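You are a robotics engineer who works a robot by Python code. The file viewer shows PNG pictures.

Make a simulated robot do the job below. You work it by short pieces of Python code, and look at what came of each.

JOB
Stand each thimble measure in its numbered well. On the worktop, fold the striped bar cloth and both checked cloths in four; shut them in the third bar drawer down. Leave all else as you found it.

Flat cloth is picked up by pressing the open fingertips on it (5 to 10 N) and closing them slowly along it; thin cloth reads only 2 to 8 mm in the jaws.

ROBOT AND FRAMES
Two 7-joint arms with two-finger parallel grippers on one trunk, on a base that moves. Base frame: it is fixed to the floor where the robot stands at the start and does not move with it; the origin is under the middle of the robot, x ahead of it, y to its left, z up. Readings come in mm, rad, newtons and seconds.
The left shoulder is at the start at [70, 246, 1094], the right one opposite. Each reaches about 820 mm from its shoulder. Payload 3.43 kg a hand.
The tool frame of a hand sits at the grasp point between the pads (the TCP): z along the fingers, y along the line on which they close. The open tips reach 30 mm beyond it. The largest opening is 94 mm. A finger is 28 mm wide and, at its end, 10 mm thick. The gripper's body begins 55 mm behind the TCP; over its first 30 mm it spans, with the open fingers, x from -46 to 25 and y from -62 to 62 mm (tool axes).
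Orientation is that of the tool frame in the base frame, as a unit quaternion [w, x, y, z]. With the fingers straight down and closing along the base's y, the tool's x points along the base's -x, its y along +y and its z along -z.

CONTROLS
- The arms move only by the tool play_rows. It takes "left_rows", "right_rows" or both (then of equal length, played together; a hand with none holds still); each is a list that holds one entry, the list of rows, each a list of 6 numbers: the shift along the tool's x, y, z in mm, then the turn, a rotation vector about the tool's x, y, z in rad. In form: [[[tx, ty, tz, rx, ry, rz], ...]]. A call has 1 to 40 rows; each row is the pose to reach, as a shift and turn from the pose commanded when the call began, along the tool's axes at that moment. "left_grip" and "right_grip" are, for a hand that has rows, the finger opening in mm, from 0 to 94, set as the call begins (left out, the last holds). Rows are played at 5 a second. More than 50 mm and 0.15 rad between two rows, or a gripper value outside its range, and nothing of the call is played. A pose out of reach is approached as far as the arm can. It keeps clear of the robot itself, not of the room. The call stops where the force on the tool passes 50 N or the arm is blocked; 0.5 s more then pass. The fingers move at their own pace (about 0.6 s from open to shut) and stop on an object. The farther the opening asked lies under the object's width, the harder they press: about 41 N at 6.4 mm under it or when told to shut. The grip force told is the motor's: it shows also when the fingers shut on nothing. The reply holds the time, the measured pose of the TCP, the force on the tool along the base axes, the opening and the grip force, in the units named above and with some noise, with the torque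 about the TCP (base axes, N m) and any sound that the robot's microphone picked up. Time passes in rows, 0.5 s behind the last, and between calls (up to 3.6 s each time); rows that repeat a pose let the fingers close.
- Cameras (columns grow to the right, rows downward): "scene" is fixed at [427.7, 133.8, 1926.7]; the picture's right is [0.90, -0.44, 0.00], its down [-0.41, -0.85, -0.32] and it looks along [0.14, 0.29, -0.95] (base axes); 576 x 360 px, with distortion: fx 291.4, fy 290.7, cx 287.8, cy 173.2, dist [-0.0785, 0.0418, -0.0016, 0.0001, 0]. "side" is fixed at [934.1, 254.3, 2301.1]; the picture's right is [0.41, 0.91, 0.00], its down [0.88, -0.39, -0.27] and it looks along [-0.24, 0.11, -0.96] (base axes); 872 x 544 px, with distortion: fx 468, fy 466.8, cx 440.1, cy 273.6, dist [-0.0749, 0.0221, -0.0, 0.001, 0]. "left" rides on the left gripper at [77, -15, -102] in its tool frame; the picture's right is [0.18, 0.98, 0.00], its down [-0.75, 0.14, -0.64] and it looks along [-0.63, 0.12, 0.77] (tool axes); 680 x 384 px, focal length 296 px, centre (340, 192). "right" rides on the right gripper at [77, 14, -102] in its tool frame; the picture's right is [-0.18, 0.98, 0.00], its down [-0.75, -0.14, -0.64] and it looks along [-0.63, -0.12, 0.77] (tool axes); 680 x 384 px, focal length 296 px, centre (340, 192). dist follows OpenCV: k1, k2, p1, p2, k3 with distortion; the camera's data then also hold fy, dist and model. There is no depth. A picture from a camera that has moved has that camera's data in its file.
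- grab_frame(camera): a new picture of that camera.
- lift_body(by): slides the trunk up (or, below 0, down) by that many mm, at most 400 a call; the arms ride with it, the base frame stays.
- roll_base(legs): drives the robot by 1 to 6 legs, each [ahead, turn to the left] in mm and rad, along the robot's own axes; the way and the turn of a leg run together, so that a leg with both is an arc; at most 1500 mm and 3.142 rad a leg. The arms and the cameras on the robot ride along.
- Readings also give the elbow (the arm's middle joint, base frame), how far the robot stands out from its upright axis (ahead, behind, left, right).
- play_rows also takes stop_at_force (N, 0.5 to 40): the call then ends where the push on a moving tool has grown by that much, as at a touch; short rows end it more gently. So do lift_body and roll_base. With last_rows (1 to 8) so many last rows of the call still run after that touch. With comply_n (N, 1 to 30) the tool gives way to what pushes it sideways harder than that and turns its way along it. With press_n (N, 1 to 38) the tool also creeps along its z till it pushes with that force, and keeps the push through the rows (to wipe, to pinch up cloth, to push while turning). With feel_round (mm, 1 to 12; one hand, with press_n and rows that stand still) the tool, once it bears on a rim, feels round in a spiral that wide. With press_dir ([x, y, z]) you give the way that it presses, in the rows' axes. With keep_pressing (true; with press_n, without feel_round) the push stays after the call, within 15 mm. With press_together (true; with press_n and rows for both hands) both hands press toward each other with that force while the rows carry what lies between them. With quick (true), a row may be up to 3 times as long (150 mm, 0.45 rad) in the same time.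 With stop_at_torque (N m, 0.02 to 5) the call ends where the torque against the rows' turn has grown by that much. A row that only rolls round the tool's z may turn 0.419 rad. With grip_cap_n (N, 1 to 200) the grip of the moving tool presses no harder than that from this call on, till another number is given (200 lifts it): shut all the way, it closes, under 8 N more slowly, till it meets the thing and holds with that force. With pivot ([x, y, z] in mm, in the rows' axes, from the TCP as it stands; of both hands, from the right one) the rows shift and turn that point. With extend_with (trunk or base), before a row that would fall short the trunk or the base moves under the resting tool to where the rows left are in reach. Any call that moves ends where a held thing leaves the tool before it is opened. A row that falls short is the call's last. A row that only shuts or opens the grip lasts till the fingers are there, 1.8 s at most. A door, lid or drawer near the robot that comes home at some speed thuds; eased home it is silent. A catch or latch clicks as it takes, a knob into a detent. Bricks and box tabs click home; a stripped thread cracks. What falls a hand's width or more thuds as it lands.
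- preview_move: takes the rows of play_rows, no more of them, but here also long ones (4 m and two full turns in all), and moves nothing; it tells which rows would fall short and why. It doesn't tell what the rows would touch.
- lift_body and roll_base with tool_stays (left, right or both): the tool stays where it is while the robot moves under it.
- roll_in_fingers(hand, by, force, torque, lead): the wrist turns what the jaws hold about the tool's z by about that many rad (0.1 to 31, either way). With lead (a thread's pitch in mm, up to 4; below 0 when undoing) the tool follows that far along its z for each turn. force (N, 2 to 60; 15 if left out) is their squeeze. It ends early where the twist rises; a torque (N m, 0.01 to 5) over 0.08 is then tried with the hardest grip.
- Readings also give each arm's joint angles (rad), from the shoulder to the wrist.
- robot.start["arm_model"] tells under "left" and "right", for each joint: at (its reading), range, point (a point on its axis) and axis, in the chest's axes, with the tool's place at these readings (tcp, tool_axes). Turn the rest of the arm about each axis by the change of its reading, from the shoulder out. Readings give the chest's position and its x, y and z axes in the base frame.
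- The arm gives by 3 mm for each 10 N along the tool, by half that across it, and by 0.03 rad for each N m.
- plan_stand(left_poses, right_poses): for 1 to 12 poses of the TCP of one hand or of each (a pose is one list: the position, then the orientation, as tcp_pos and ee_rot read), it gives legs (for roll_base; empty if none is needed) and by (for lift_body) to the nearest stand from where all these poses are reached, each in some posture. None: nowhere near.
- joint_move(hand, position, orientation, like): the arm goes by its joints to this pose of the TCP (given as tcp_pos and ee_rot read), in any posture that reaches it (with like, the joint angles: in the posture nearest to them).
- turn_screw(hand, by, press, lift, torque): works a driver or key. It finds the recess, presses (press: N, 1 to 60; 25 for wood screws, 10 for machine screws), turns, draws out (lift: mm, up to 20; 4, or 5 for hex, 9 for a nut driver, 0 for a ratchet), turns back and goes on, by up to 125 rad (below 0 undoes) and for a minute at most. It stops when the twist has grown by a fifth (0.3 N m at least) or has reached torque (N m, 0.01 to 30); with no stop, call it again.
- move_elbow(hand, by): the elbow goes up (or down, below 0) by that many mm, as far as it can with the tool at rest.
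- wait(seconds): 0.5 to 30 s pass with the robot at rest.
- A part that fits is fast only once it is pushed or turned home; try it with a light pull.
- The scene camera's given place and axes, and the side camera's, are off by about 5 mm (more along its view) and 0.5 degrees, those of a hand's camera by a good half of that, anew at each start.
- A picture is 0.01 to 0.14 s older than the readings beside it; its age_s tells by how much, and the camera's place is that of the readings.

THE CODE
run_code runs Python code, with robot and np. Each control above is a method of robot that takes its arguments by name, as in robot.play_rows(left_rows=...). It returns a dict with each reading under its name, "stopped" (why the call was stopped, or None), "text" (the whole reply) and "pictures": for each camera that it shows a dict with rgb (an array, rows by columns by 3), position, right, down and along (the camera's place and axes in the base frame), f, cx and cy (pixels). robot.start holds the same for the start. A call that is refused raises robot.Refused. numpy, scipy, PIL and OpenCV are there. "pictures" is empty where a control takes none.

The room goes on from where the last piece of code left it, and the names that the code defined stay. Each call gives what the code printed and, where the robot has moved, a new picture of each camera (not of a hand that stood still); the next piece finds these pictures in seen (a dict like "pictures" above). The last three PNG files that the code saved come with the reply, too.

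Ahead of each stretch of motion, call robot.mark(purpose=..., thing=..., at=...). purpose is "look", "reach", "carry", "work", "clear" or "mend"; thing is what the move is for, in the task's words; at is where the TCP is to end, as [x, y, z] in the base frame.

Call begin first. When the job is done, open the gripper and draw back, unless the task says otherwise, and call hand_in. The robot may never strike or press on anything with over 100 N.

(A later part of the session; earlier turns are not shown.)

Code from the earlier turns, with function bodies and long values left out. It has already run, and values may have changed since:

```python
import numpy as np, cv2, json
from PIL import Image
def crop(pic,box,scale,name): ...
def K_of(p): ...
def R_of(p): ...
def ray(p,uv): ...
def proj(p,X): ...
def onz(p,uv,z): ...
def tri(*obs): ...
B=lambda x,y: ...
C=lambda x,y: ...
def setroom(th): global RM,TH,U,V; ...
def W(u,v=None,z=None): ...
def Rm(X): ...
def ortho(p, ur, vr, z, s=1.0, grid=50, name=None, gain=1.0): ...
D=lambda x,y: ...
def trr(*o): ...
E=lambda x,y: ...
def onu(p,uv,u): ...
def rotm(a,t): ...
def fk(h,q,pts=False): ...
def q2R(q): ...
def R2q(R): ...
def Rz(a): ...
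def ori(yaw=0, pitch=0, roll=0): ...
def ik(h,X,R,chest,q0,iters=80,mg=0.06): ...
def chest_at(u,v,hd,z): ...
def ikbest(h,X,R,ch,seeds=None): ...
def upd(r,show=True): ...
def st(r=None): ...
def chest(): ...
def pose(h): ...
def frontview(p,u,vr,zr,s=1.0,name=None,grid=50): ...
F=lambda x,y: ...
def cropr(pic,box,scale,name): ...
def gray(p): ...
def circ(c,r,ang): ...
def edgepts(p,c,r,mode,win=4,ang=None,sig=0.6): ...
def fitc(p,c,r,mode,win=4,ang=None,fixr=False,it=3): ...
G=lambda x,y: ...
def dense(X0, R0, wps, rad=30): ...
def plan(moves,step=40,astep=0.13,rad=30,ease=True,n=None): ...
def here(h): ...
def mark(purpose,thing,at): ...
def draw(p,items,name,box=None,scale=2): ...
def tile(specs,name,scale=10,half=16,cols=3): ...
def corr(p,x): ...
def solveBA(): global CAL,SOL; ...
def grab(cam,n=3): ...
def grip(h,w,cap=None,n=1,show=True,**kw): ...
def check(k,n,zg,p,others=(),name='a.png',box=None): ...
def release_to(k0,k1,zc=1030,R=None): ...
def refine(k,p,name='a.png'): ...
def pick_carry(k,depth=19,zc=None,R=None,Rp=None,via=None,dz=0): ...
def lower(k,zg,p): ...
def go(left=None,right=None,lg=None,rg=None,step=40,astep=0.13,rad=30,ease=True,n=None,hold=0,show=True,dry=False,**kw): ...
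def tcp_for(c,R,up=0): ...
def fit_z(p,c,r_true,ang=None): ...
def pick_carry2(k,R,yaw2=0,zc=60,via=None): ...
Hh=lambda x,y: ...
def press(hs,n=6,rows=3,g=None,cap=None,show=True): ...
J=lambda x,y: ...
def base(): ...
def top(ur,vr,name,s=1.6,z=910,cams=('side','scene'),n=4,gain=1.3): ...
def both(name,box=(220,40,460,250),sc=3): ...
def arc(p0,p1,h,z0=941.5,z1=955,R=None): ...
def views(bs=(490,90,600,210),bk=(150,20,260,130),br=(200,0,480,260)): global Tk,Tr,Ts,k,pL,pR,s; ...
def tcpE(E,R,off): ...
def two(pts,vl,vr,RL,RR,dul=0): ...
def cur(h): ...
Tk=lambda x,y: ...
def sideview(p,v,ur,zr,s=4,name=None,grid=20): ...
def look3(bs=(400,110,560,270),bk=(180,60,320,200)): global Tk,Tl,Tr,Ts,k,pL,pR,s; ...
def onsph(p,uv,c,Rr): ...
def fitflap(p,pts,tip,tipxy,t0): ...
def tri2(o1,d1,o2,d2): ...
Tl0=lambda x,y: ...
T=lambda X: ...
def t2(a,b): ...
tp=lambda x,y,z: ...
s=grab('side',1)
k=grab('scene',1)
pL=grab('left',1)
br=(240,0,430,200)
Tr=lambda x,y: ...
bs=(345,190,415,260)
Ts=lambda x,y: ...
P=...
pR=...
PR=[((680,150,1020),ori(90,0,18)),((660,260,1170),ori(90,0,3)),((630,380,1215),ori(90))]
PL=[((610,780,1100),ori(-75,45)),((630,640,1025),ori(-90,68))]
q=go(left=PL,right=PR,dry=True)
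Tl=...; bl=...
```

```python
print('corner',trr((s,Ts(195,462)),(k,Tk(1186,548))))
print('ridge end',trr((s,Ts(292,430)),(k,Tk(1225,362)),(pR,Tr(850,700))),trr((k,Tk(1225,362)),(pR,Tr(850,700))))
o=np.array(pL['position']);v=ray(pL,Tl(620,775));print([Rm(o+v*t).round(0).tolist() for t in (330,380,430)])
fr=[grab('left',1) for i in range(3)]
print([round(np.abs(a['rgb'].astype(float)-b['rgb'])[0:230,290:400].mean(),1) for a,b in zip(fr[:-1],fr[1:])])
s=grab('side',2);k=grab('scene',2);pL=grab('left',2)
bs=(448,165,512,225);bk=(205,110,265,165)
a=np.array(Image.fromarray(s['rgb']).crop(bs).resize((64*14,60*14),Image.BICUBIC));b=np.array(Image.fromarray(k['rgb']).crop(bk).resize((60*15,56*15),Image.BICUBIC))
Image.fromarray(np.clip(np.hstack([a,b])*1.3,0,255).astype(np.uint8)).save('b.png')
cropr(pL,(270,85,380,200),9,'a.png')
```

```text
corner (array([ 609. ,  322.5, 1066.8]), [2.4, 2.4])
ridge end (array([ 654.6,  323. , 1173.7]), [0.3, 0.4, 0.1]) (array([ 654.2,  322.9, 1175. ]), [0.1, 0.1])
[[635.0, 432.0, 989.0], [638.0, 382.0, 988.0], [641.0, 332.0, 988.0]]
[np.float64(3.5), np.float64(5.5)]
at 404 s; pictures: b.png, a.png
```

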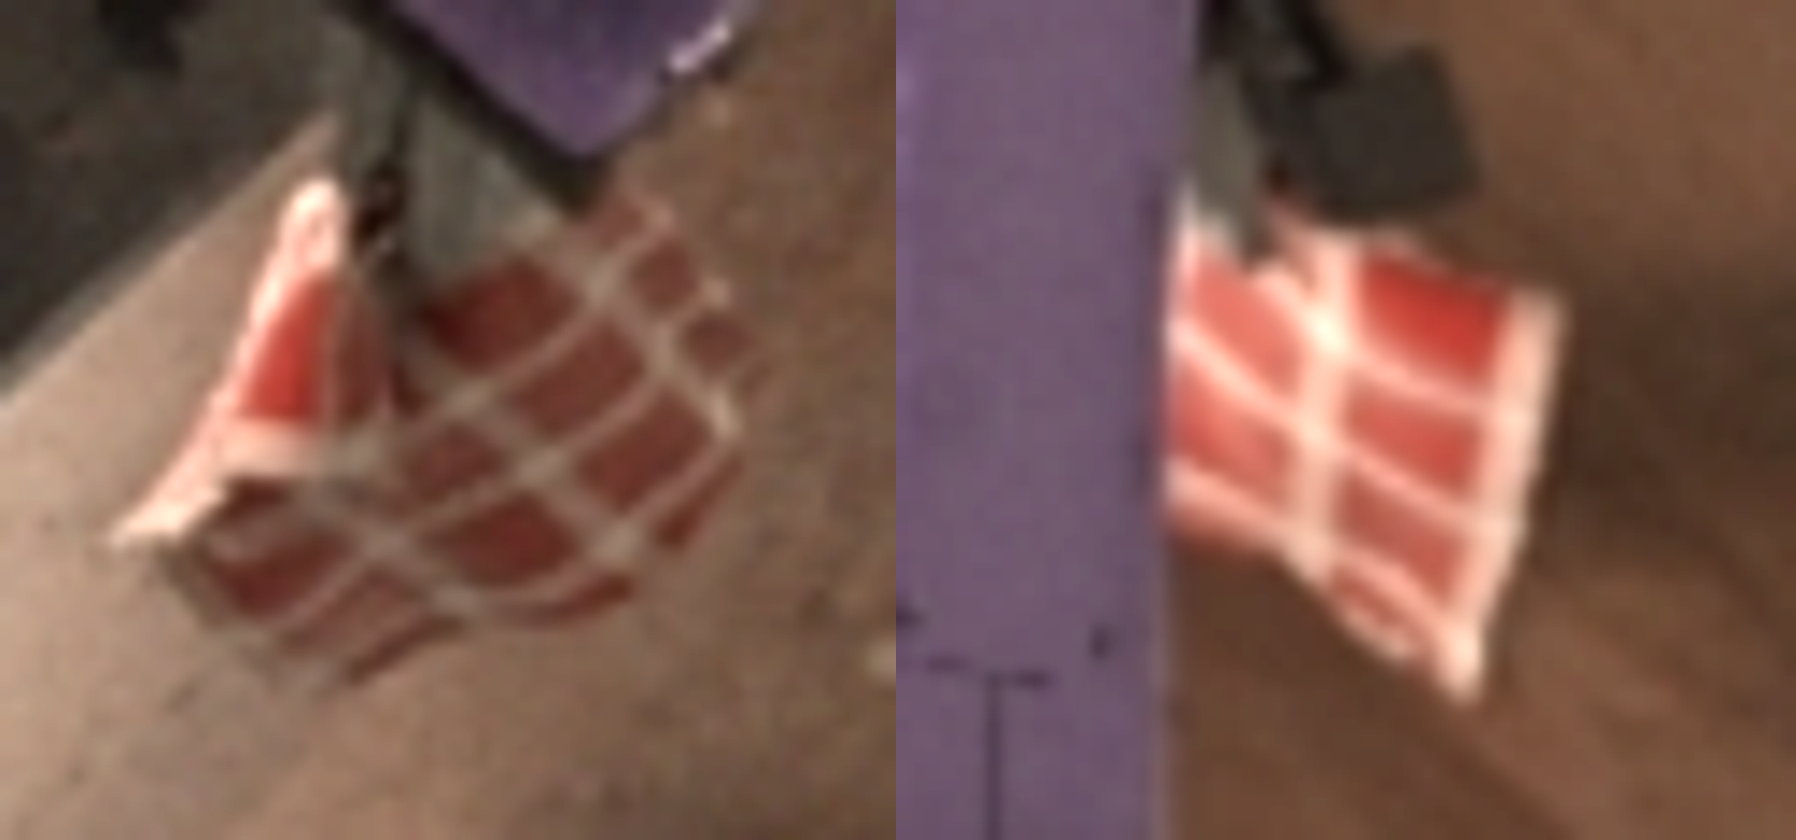

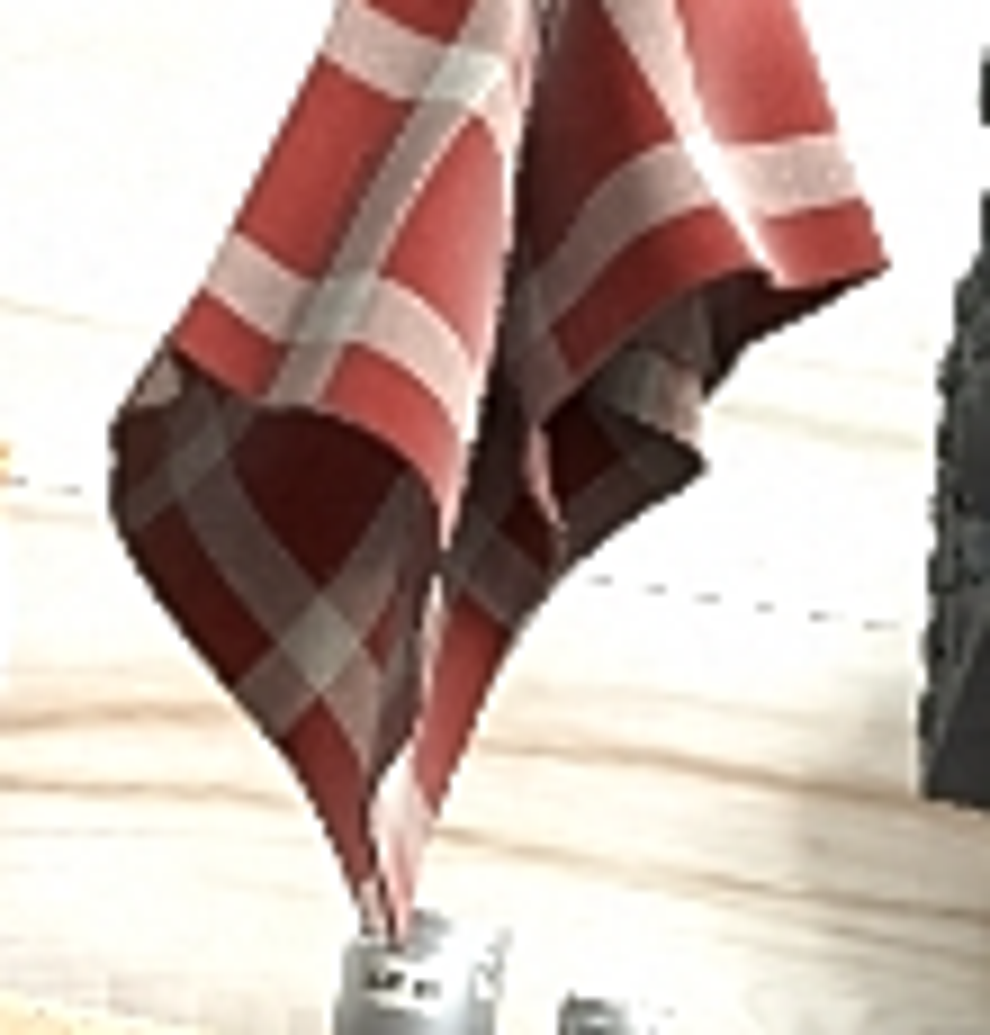

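```python
mark('mend','red checked cloth',(640,390,1205))
PR=[((635,385,1210),ori(20)),((640,390,1205),ori(-55))]
PL=[((560,590,1065),ori(-65,72))]
q=go(left=PL,right=PR,dry=True)
if 'every row' in str(q.get('text') if isinstance(q,dict) else q):
    r=go(left=PL,right=PR,lg=40,astep=0.085,hold=3)
    r=robot.wait(seconds=2);upd(r,False)
    look3((440,140,540,240),(190,80,290,190))
    cropr(pL,bl,5,'a.png');Tl=lambda x,y:(460-x/5-.5,250-y/5-.5)
```

```text
every row is in reach
t=411.0 | left [ 559.9  589.4 1064.9] err 0.6 w=41.6 gf=0 F=[ 0.6 -0.6 -2.6] | right [ 641.   389.1 1200.7] err 4.5 w=8.6 gf=25 F=[0.1 0.4 0.2]
at 413 s; pictures: scene, right, left, side, b.png, c.png, a.png
```

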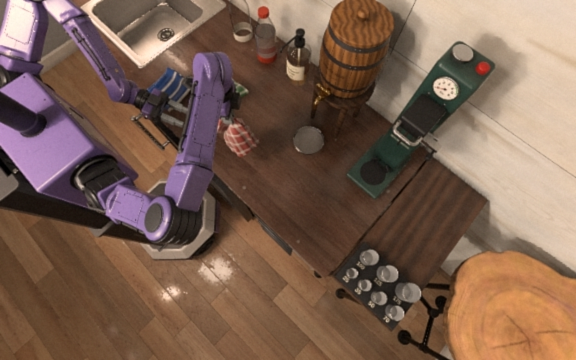

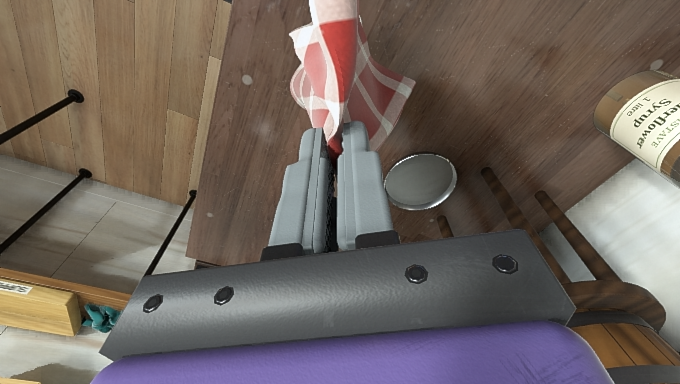

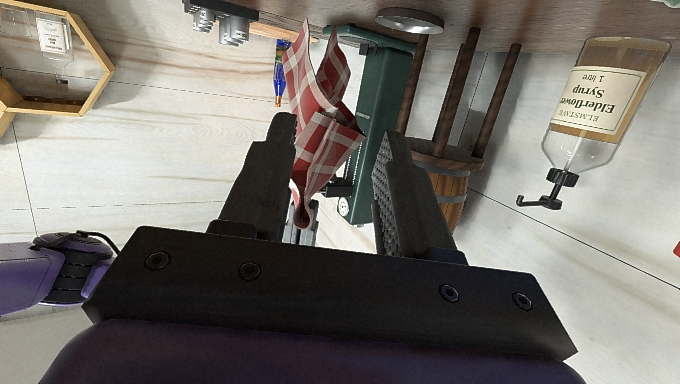

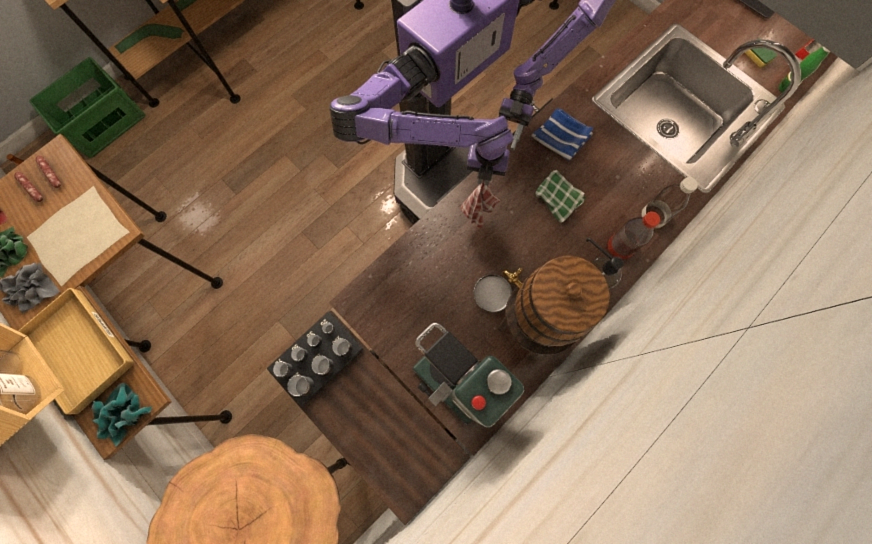

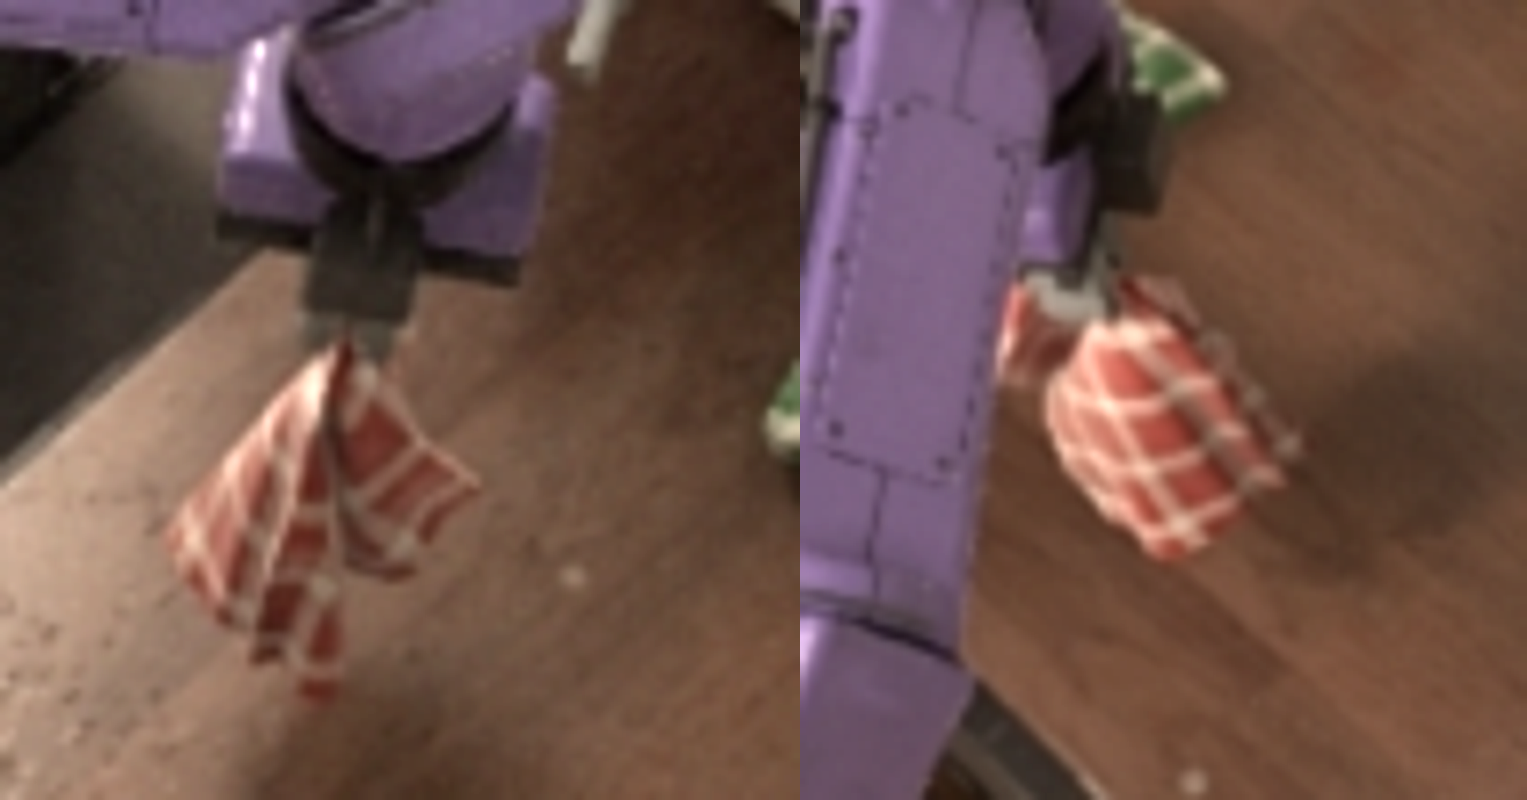

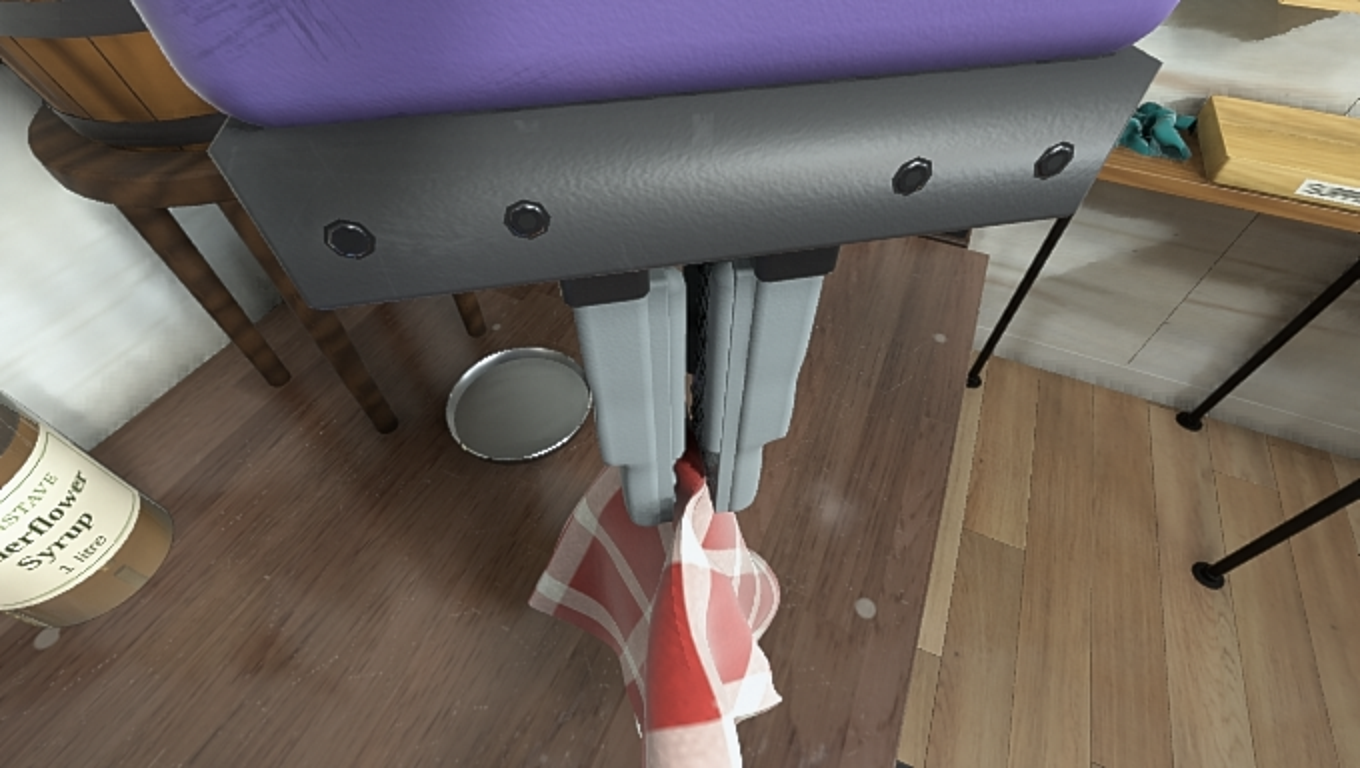

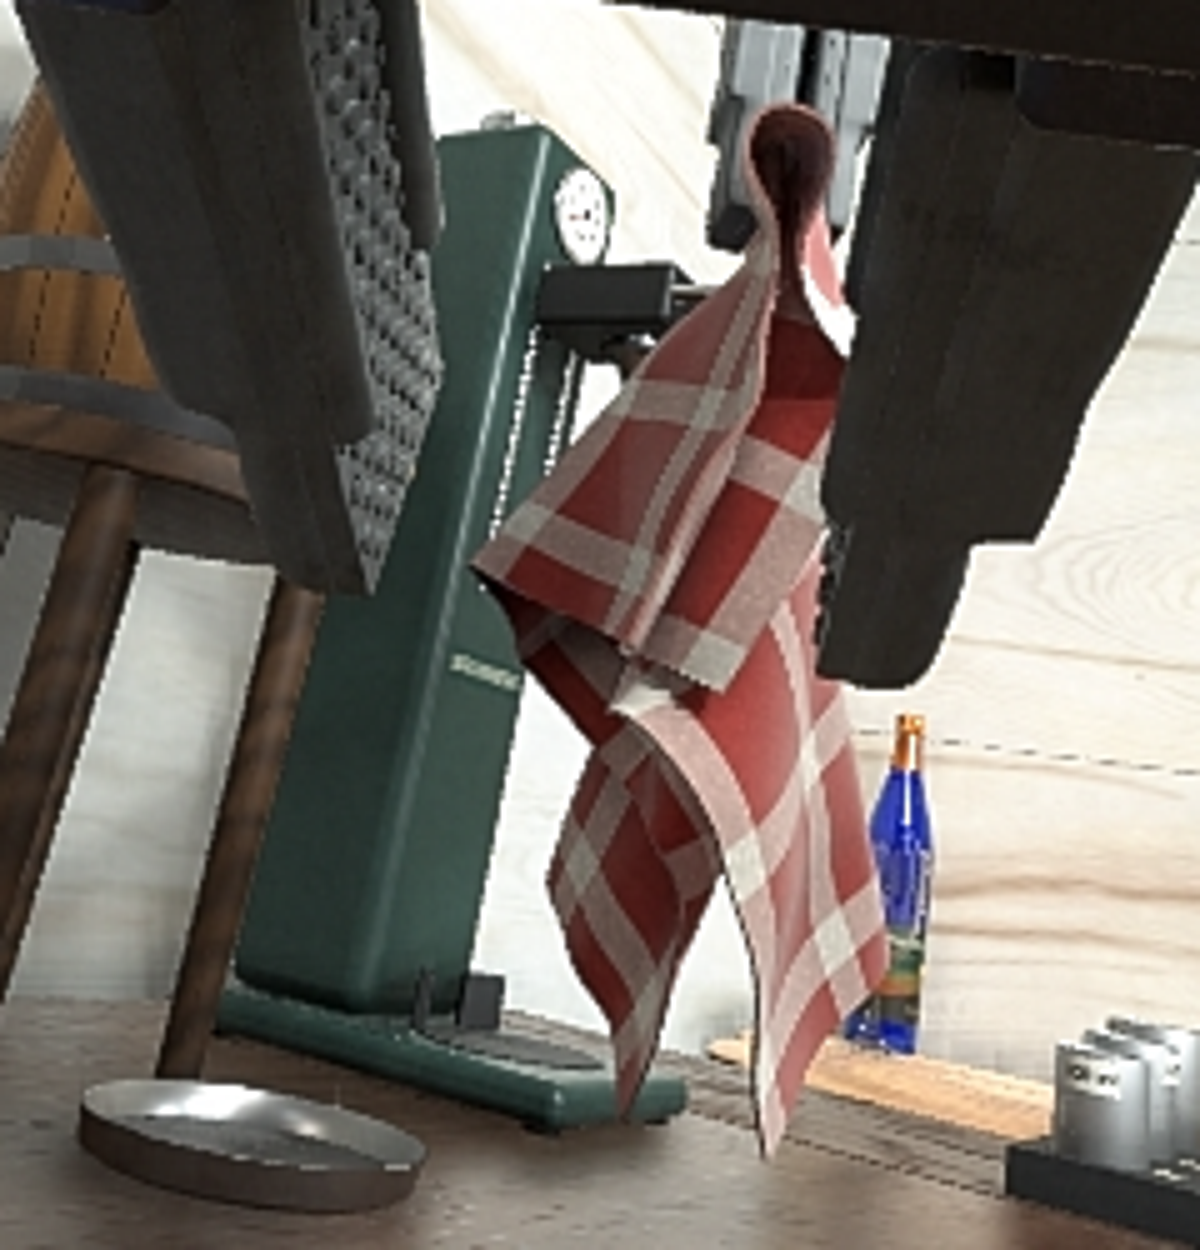

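```python
pR=grab('right',1);pL=grab('left',1)
br=(270,0,430,150);cropr(pR,br,7,'c.png');Tr=lambda x,y:(br[2]-x/7-.5,br[3]-y/7-.5)
bl2=(270,70,390,230);cropr(pL,bl2,7,'a.png');Tl=lambda x,y:(bl2[2]-x/7-.5,bl2[3]-y/7-.5)
```

```text
at 413 s; pictures: c.png, a.png
```

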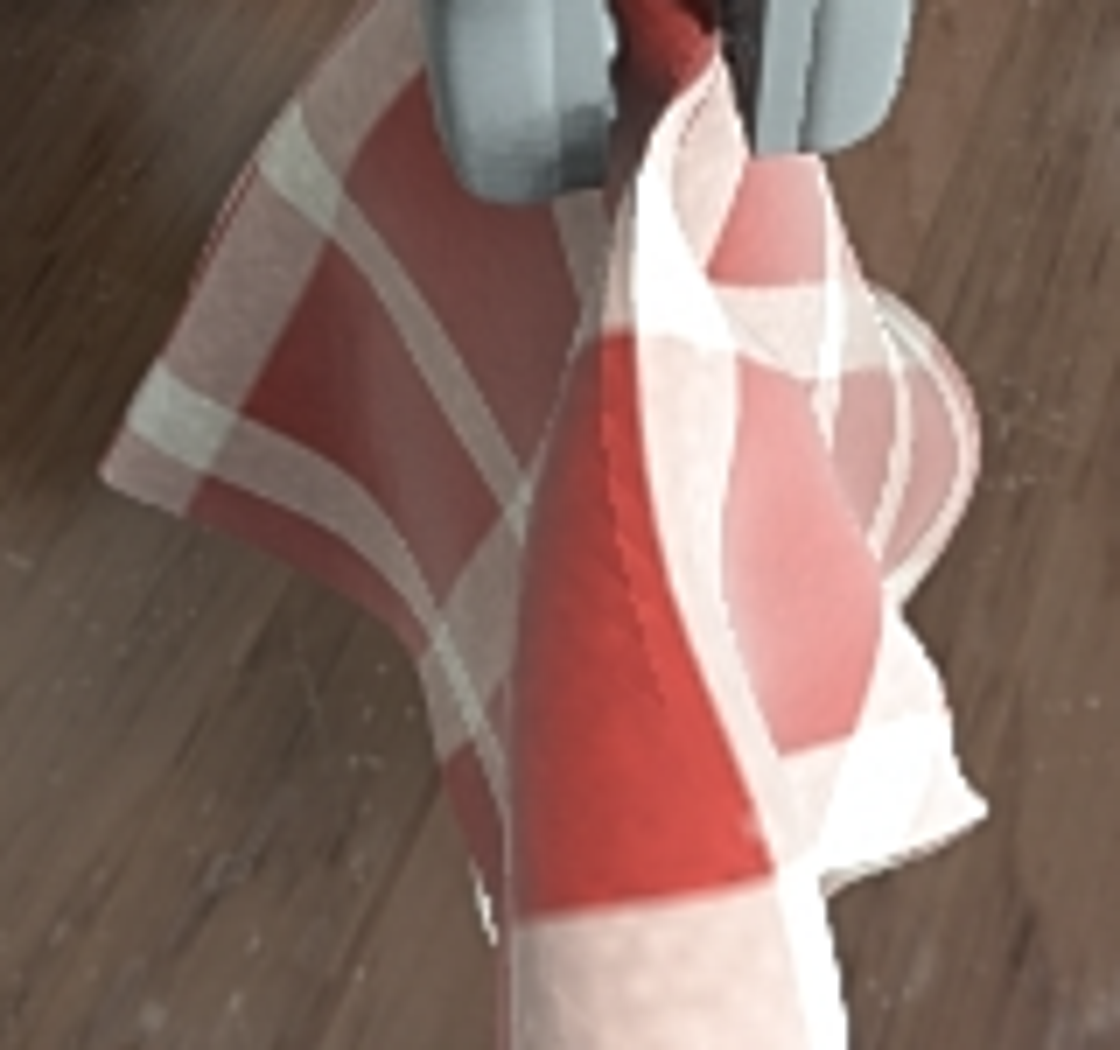

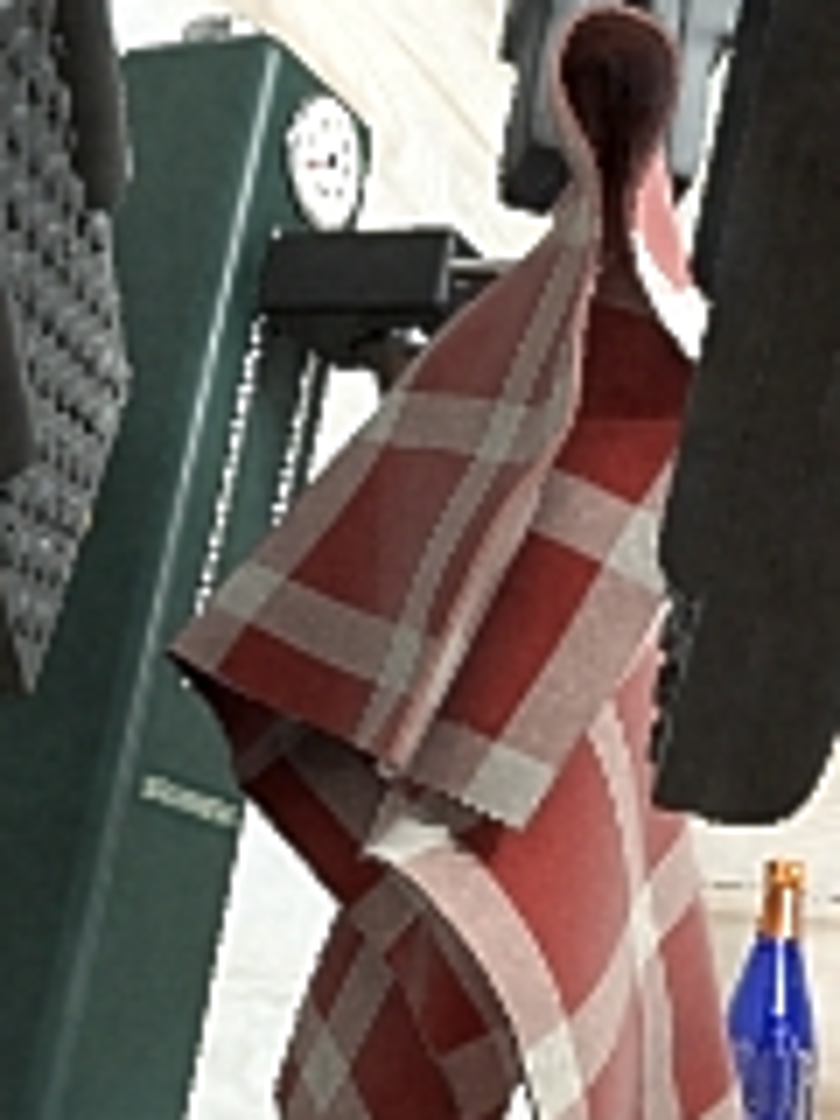

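```python
print('lobe',trr((pR,Tr(102,470)),(pL,Tl(168,652))),'y1',trr((pR,Tr(445,765)),(pL,Tl(368,745))))
o=np.array(pL['position']);v=ray(pL,Tl(400,765));t=(W(626,448,1057)-o)@v;Test=Rm(o+v*t);print(Test)
pO2=pL;Tl2=lambda x,y:(390-x/7-.5,230-y/7-.5)
Rg=ori(-72,76)
Xp=np.array(Test)-(Rg@np.array([16,0,65.]))@RM
mark('reach','red checked cloth',Xp)
r=go(left=[(Xp,Rg)],lg=24,step=25)
pL=grab('left',1);cropr(pL,(220,0,460,250),5,'a.png');Tl=lambda x,y:(460-x/5-.5,250-y/5-.5)
```

```text
lobe (array([ 691.9,  414.6, 1081.2]), [1.3, 1.3]) y1 (array([ 648. ,  422.4, 1068.4]), [1.2, 1.2])
[ 628.5  450.1 1061.8]
t=414.8 | left [ 610.5  506.1 1092.8] err 0.5 w=23.7 gf=0 F=[ 0.8 -0.6 -2.5]
at 415 s; pictures: scene, left, side, a.png
```

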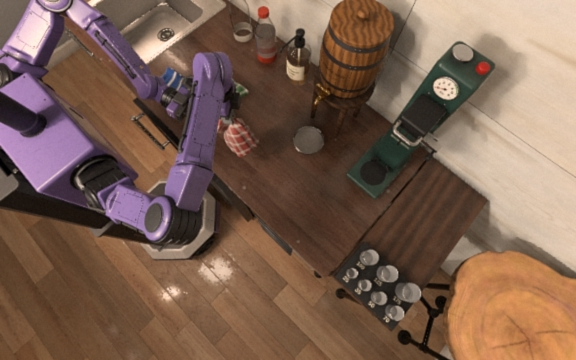

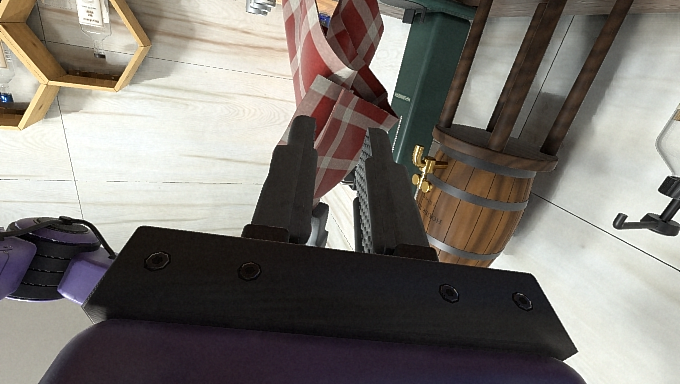

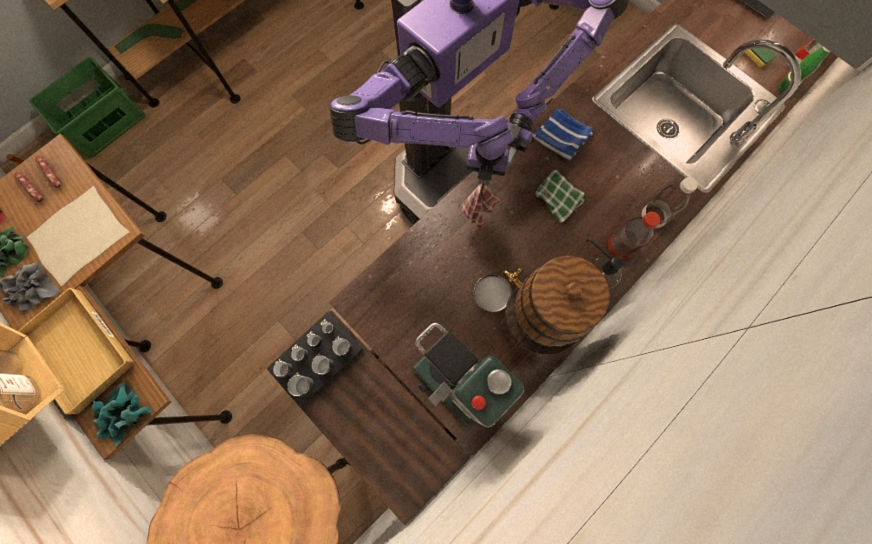

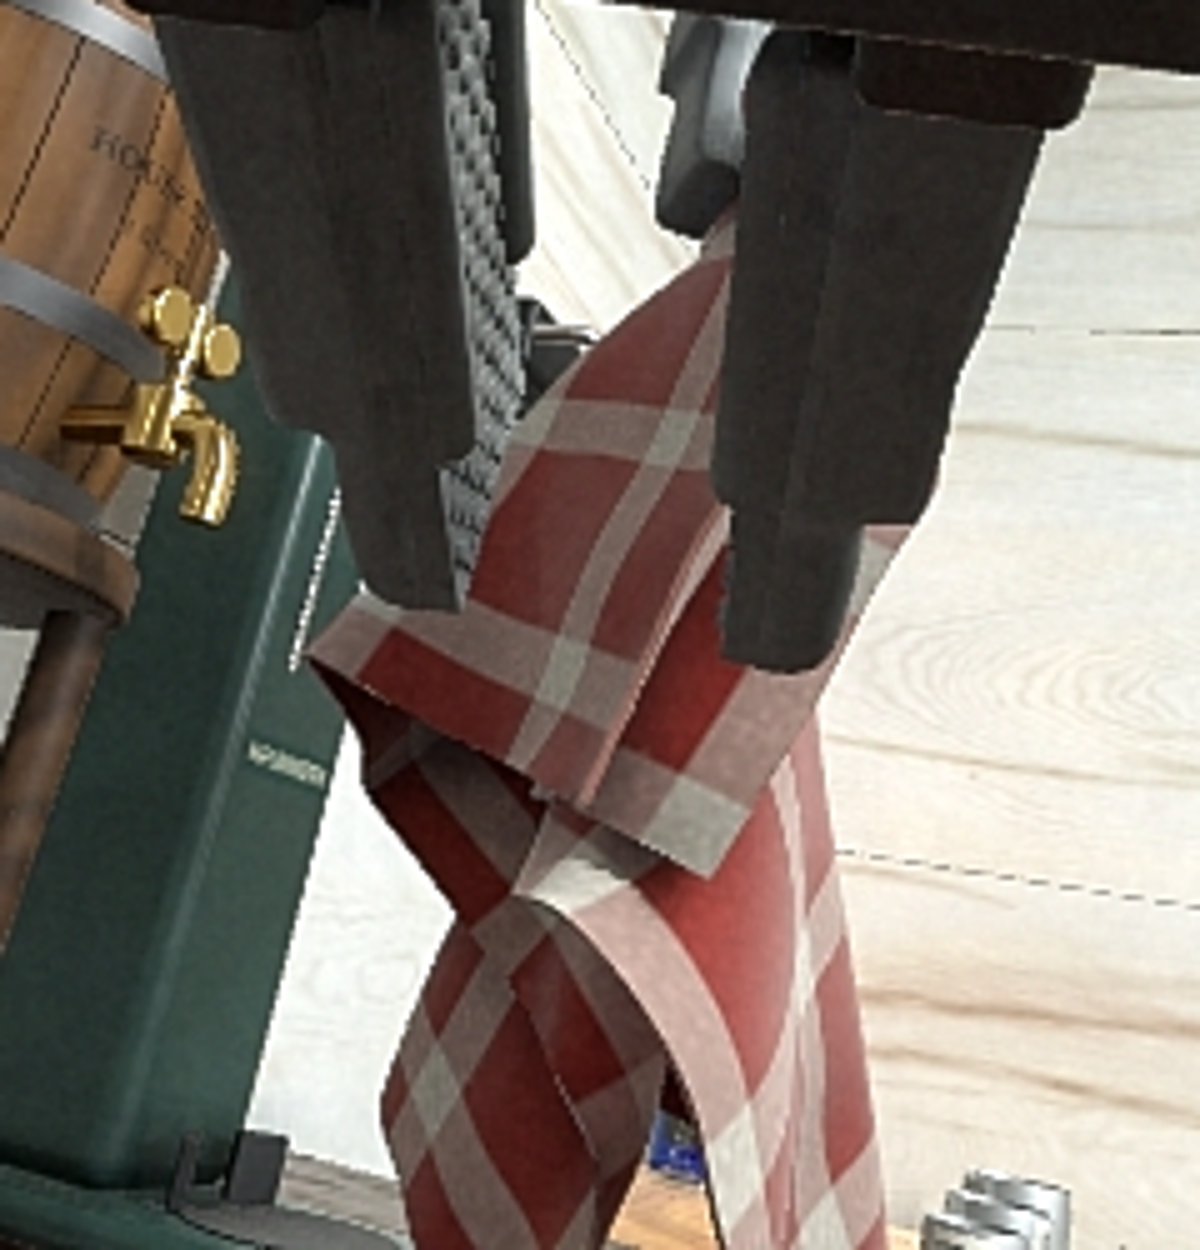

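```python
Xh,Rh=pose('left')
for nm,a,b in (('T',(402,768),(590,803)),('y1',(368,745),(520,762)),('y1x',(400,665),(562,672)),('lobe',(168,652),(305,658)),('D',(522,828),(712,878)),('Dx',(508,785),(695,822)),('Dedge2',(408,775),(590,818)),('fold',(362,855),(515,895))):
    X,e=tri((pO2,Tl2(*a)),(pL,Tl(*b)));print(nm,Rm(X),e,'tool',(Rh.T@(X-Xh)).round(0))
fr=[grab('left',1) for i in range(4)]
print([round(np.abs(a['rgb'].astype(float)-b['rgb'])[0:130,290:400].mean(),1) for a,b in zip(fr[:-1],fr[1:])])
Image.fromarray(np.hstack([np.array(Image.fromarray(f['rgb']).crop((300,50,380,150)).resize((480,600),Image.BICUBIC).rotate(180)) for f in fr])).save('a.png')
```

```text
T [ 626.5  452.7 1061.5] [0.5, 0.5] tool [17. -1. 62.]
y1 [ 653.2  415.4 1070. ] [0.3, 0.3] tool [ -2.  13. 102.]
y1x [ 646.6  422.1 1081.4] [0.6, 0.6] tool [-11.   8.  91.]
lobe [ 681.9  430.9 1078. ] [0.1, 0.1] tool [-9. 45. 94.]
D [ 616.9  435.3 1057.8] [0.1, 0.1] tool [ 17. -16.  76.]
Dx [ 620.5  433.9 1063.6] [0.3, 0.3] tool [ 11. -13.  77.]
Dedge2 [ 627.5  449.3 1060.8] [0.0, 0.0] tool [16. -1. 65.]
fold [ 645.2  425.9 1052.7] [0.1, 0.1] tool [17.  8. 94.]
[np.float64(9.6), np.float64(8.1), np.float64(3.5)]
at 416 s; pictures: a.png
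```

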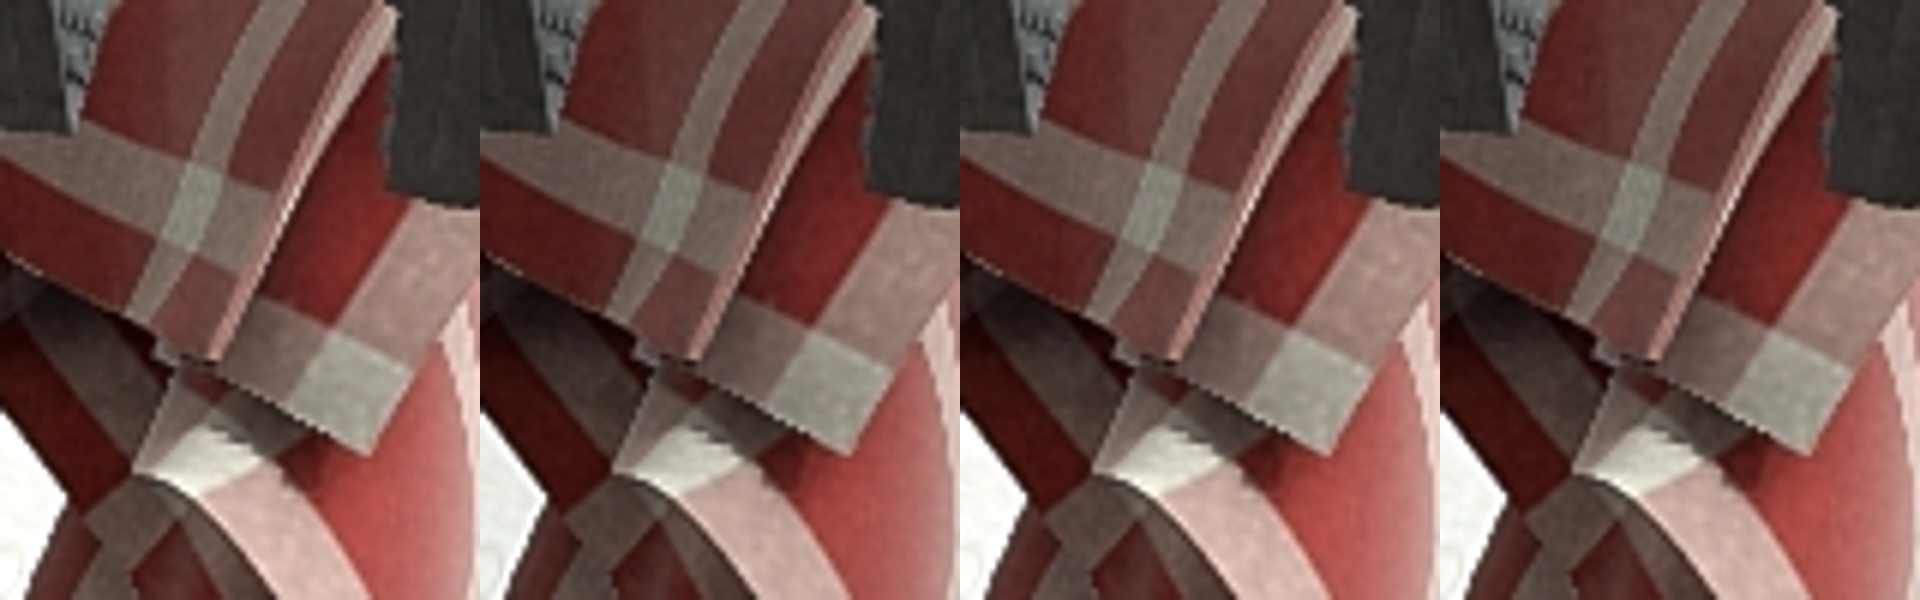

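```python
Xc,Rc=cur('left');Rc=Rc@rotm([0,0,1],np.radians(17))
tp=lambda x,y,z:((Xc+Rc@np.array([x,y,z]))@RM,Rc)
mark('reach','red checked cloth',tp(-1,2,47)[0])
r=go(left=[tp(-1,2.5,20),tp(-1,2.5,47)],step=9,rad=6)
pL=grab('left',1);cropr(pL,(220,0,460,250),5,'a.png')
```

```text
t=417.6 | left [ 626.6  463.3 1082.9] err 0.4 w=23.7 gf=0 F=[ 0.2 -0.7 -2.6]
at 418 s; pictures: scene, left, side, a.png
```

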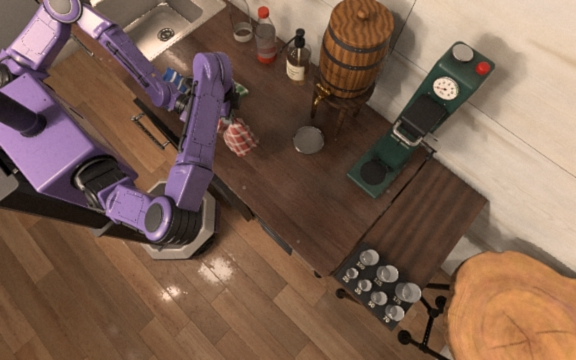

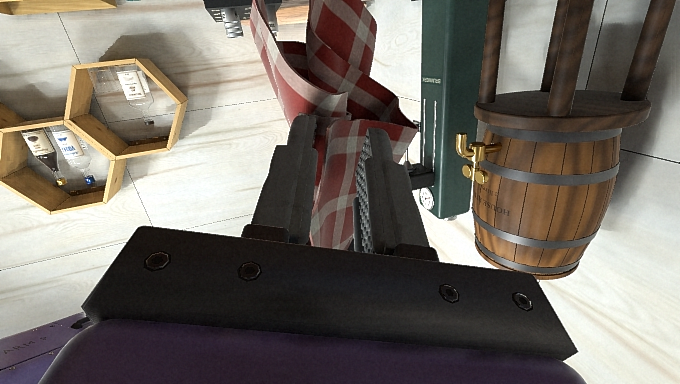

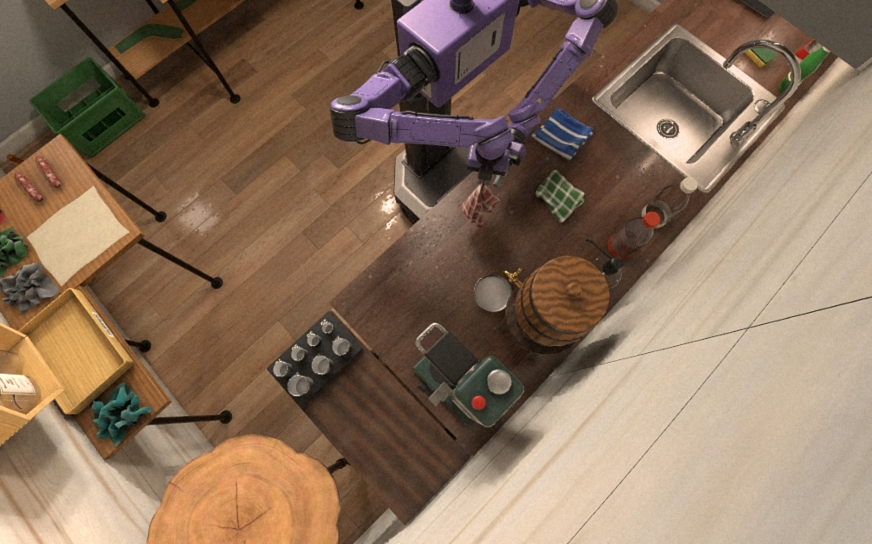

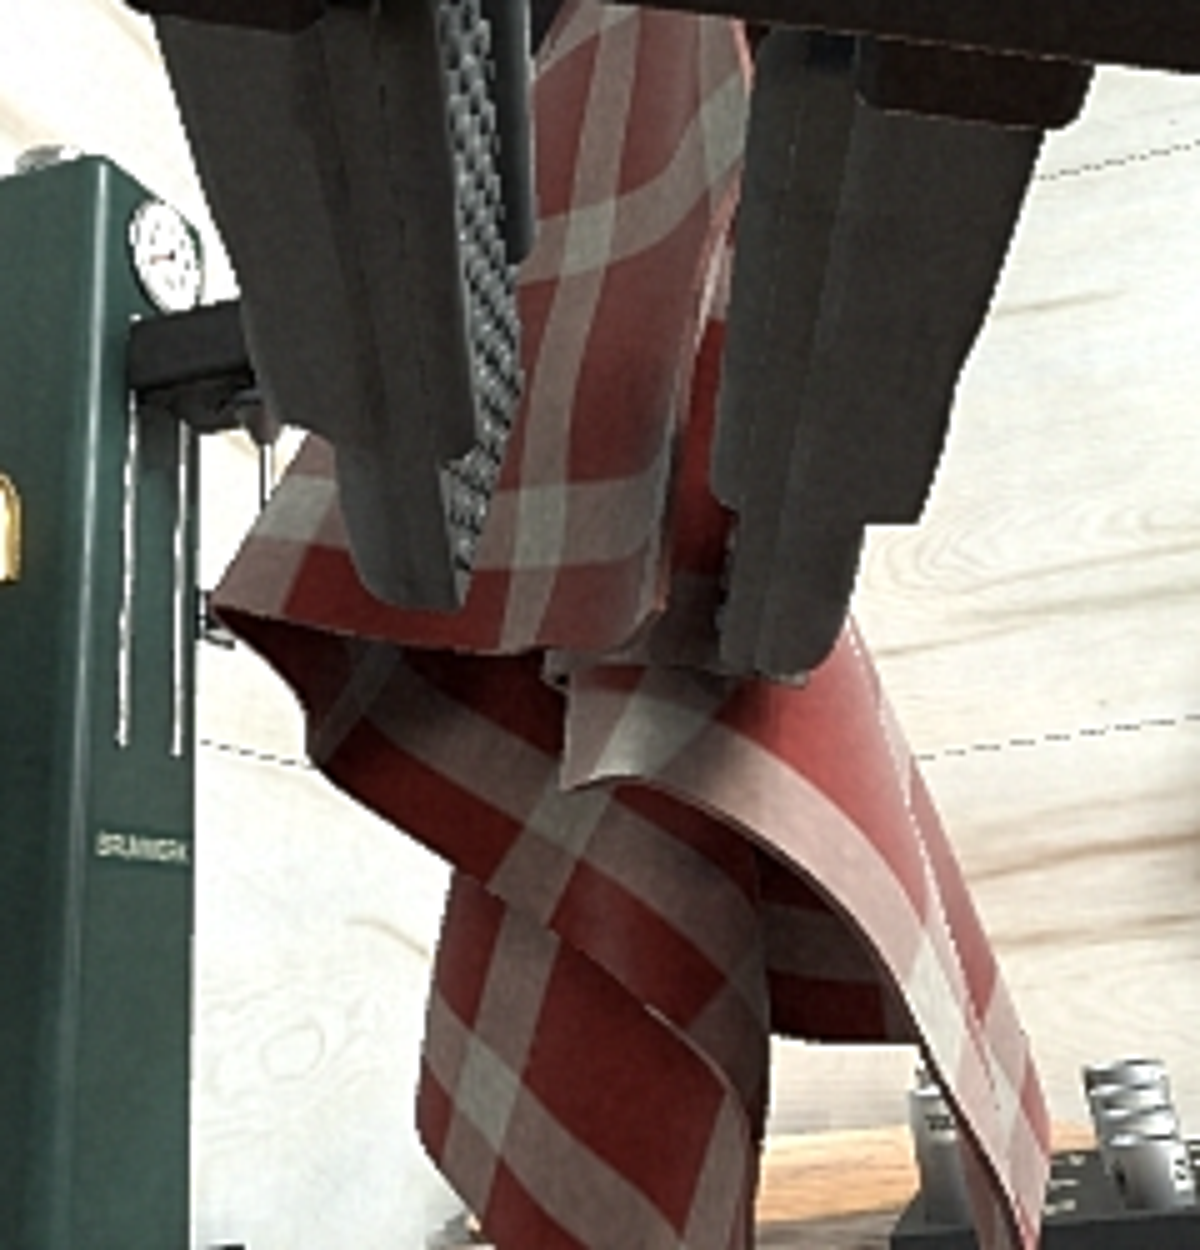

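```python
r=go(left=[tp(-1,-1,47)],lg=0,hold=4,grip_cap_n=25)
PL1=[((622,490,1120),ori(-80,55)),((615,510,1175),ori(-88,30))]
PR1=[((640,390,1200),ori(-50))]
PL2=[((605,545,1250),ori(-90,15)),((600,560,1285),ori(-90,10))]
PR2=[((630,320,1215),ori(0)),((610,290,1130),ori(60,35)),((600,320,1055),ori(90,70))]
if r['left_width']<4.5:
    mark('mend','red checked cloth',(600,560,1285))
    r=go(left=PL1,right=PR1,step=22)
    q=go(left=PL2,right=PR2,dry=True)
    if 'every row' in str(q.get('text') if isinstance(q,dict) else q):
        r=go(left=PL2,right=PR2,rg=44,hold=2)
        r=robot.wait(seconds=2);upd(r,False)
look3((440,110,560,230),(160,60,280,180))
```

```text
t=418.7 | left [ 623.3  461.7 1081.6] err 1.1 w=1.9 gf=29 F=[ 1.  -0.8 -2.2] 
t=421.3 | left [ 615.6  509.8 1175.5] err 0.8 w=1.9 gf=25 F=[ 0.2 -0.6 -1.2] | right [ 640.6  389.6 1195.7] err 4.4 w=8.6 gf=25 F=[0.5 0.5 1.1] 
every row is in reach
t=427.0 | left [ 600.3  559.4 1285. ] err 0.7 w=1.9 gf=25 F=[ 0.4 -1.3 -0.8] | right [ 600.3  319.5 1051. ] err 4.0 w=43.5 gf=0 F=[-0.5  0.5  1.6]
at 429 s; pictures: scene, right, left, side, a.png, b.png, c.png
```

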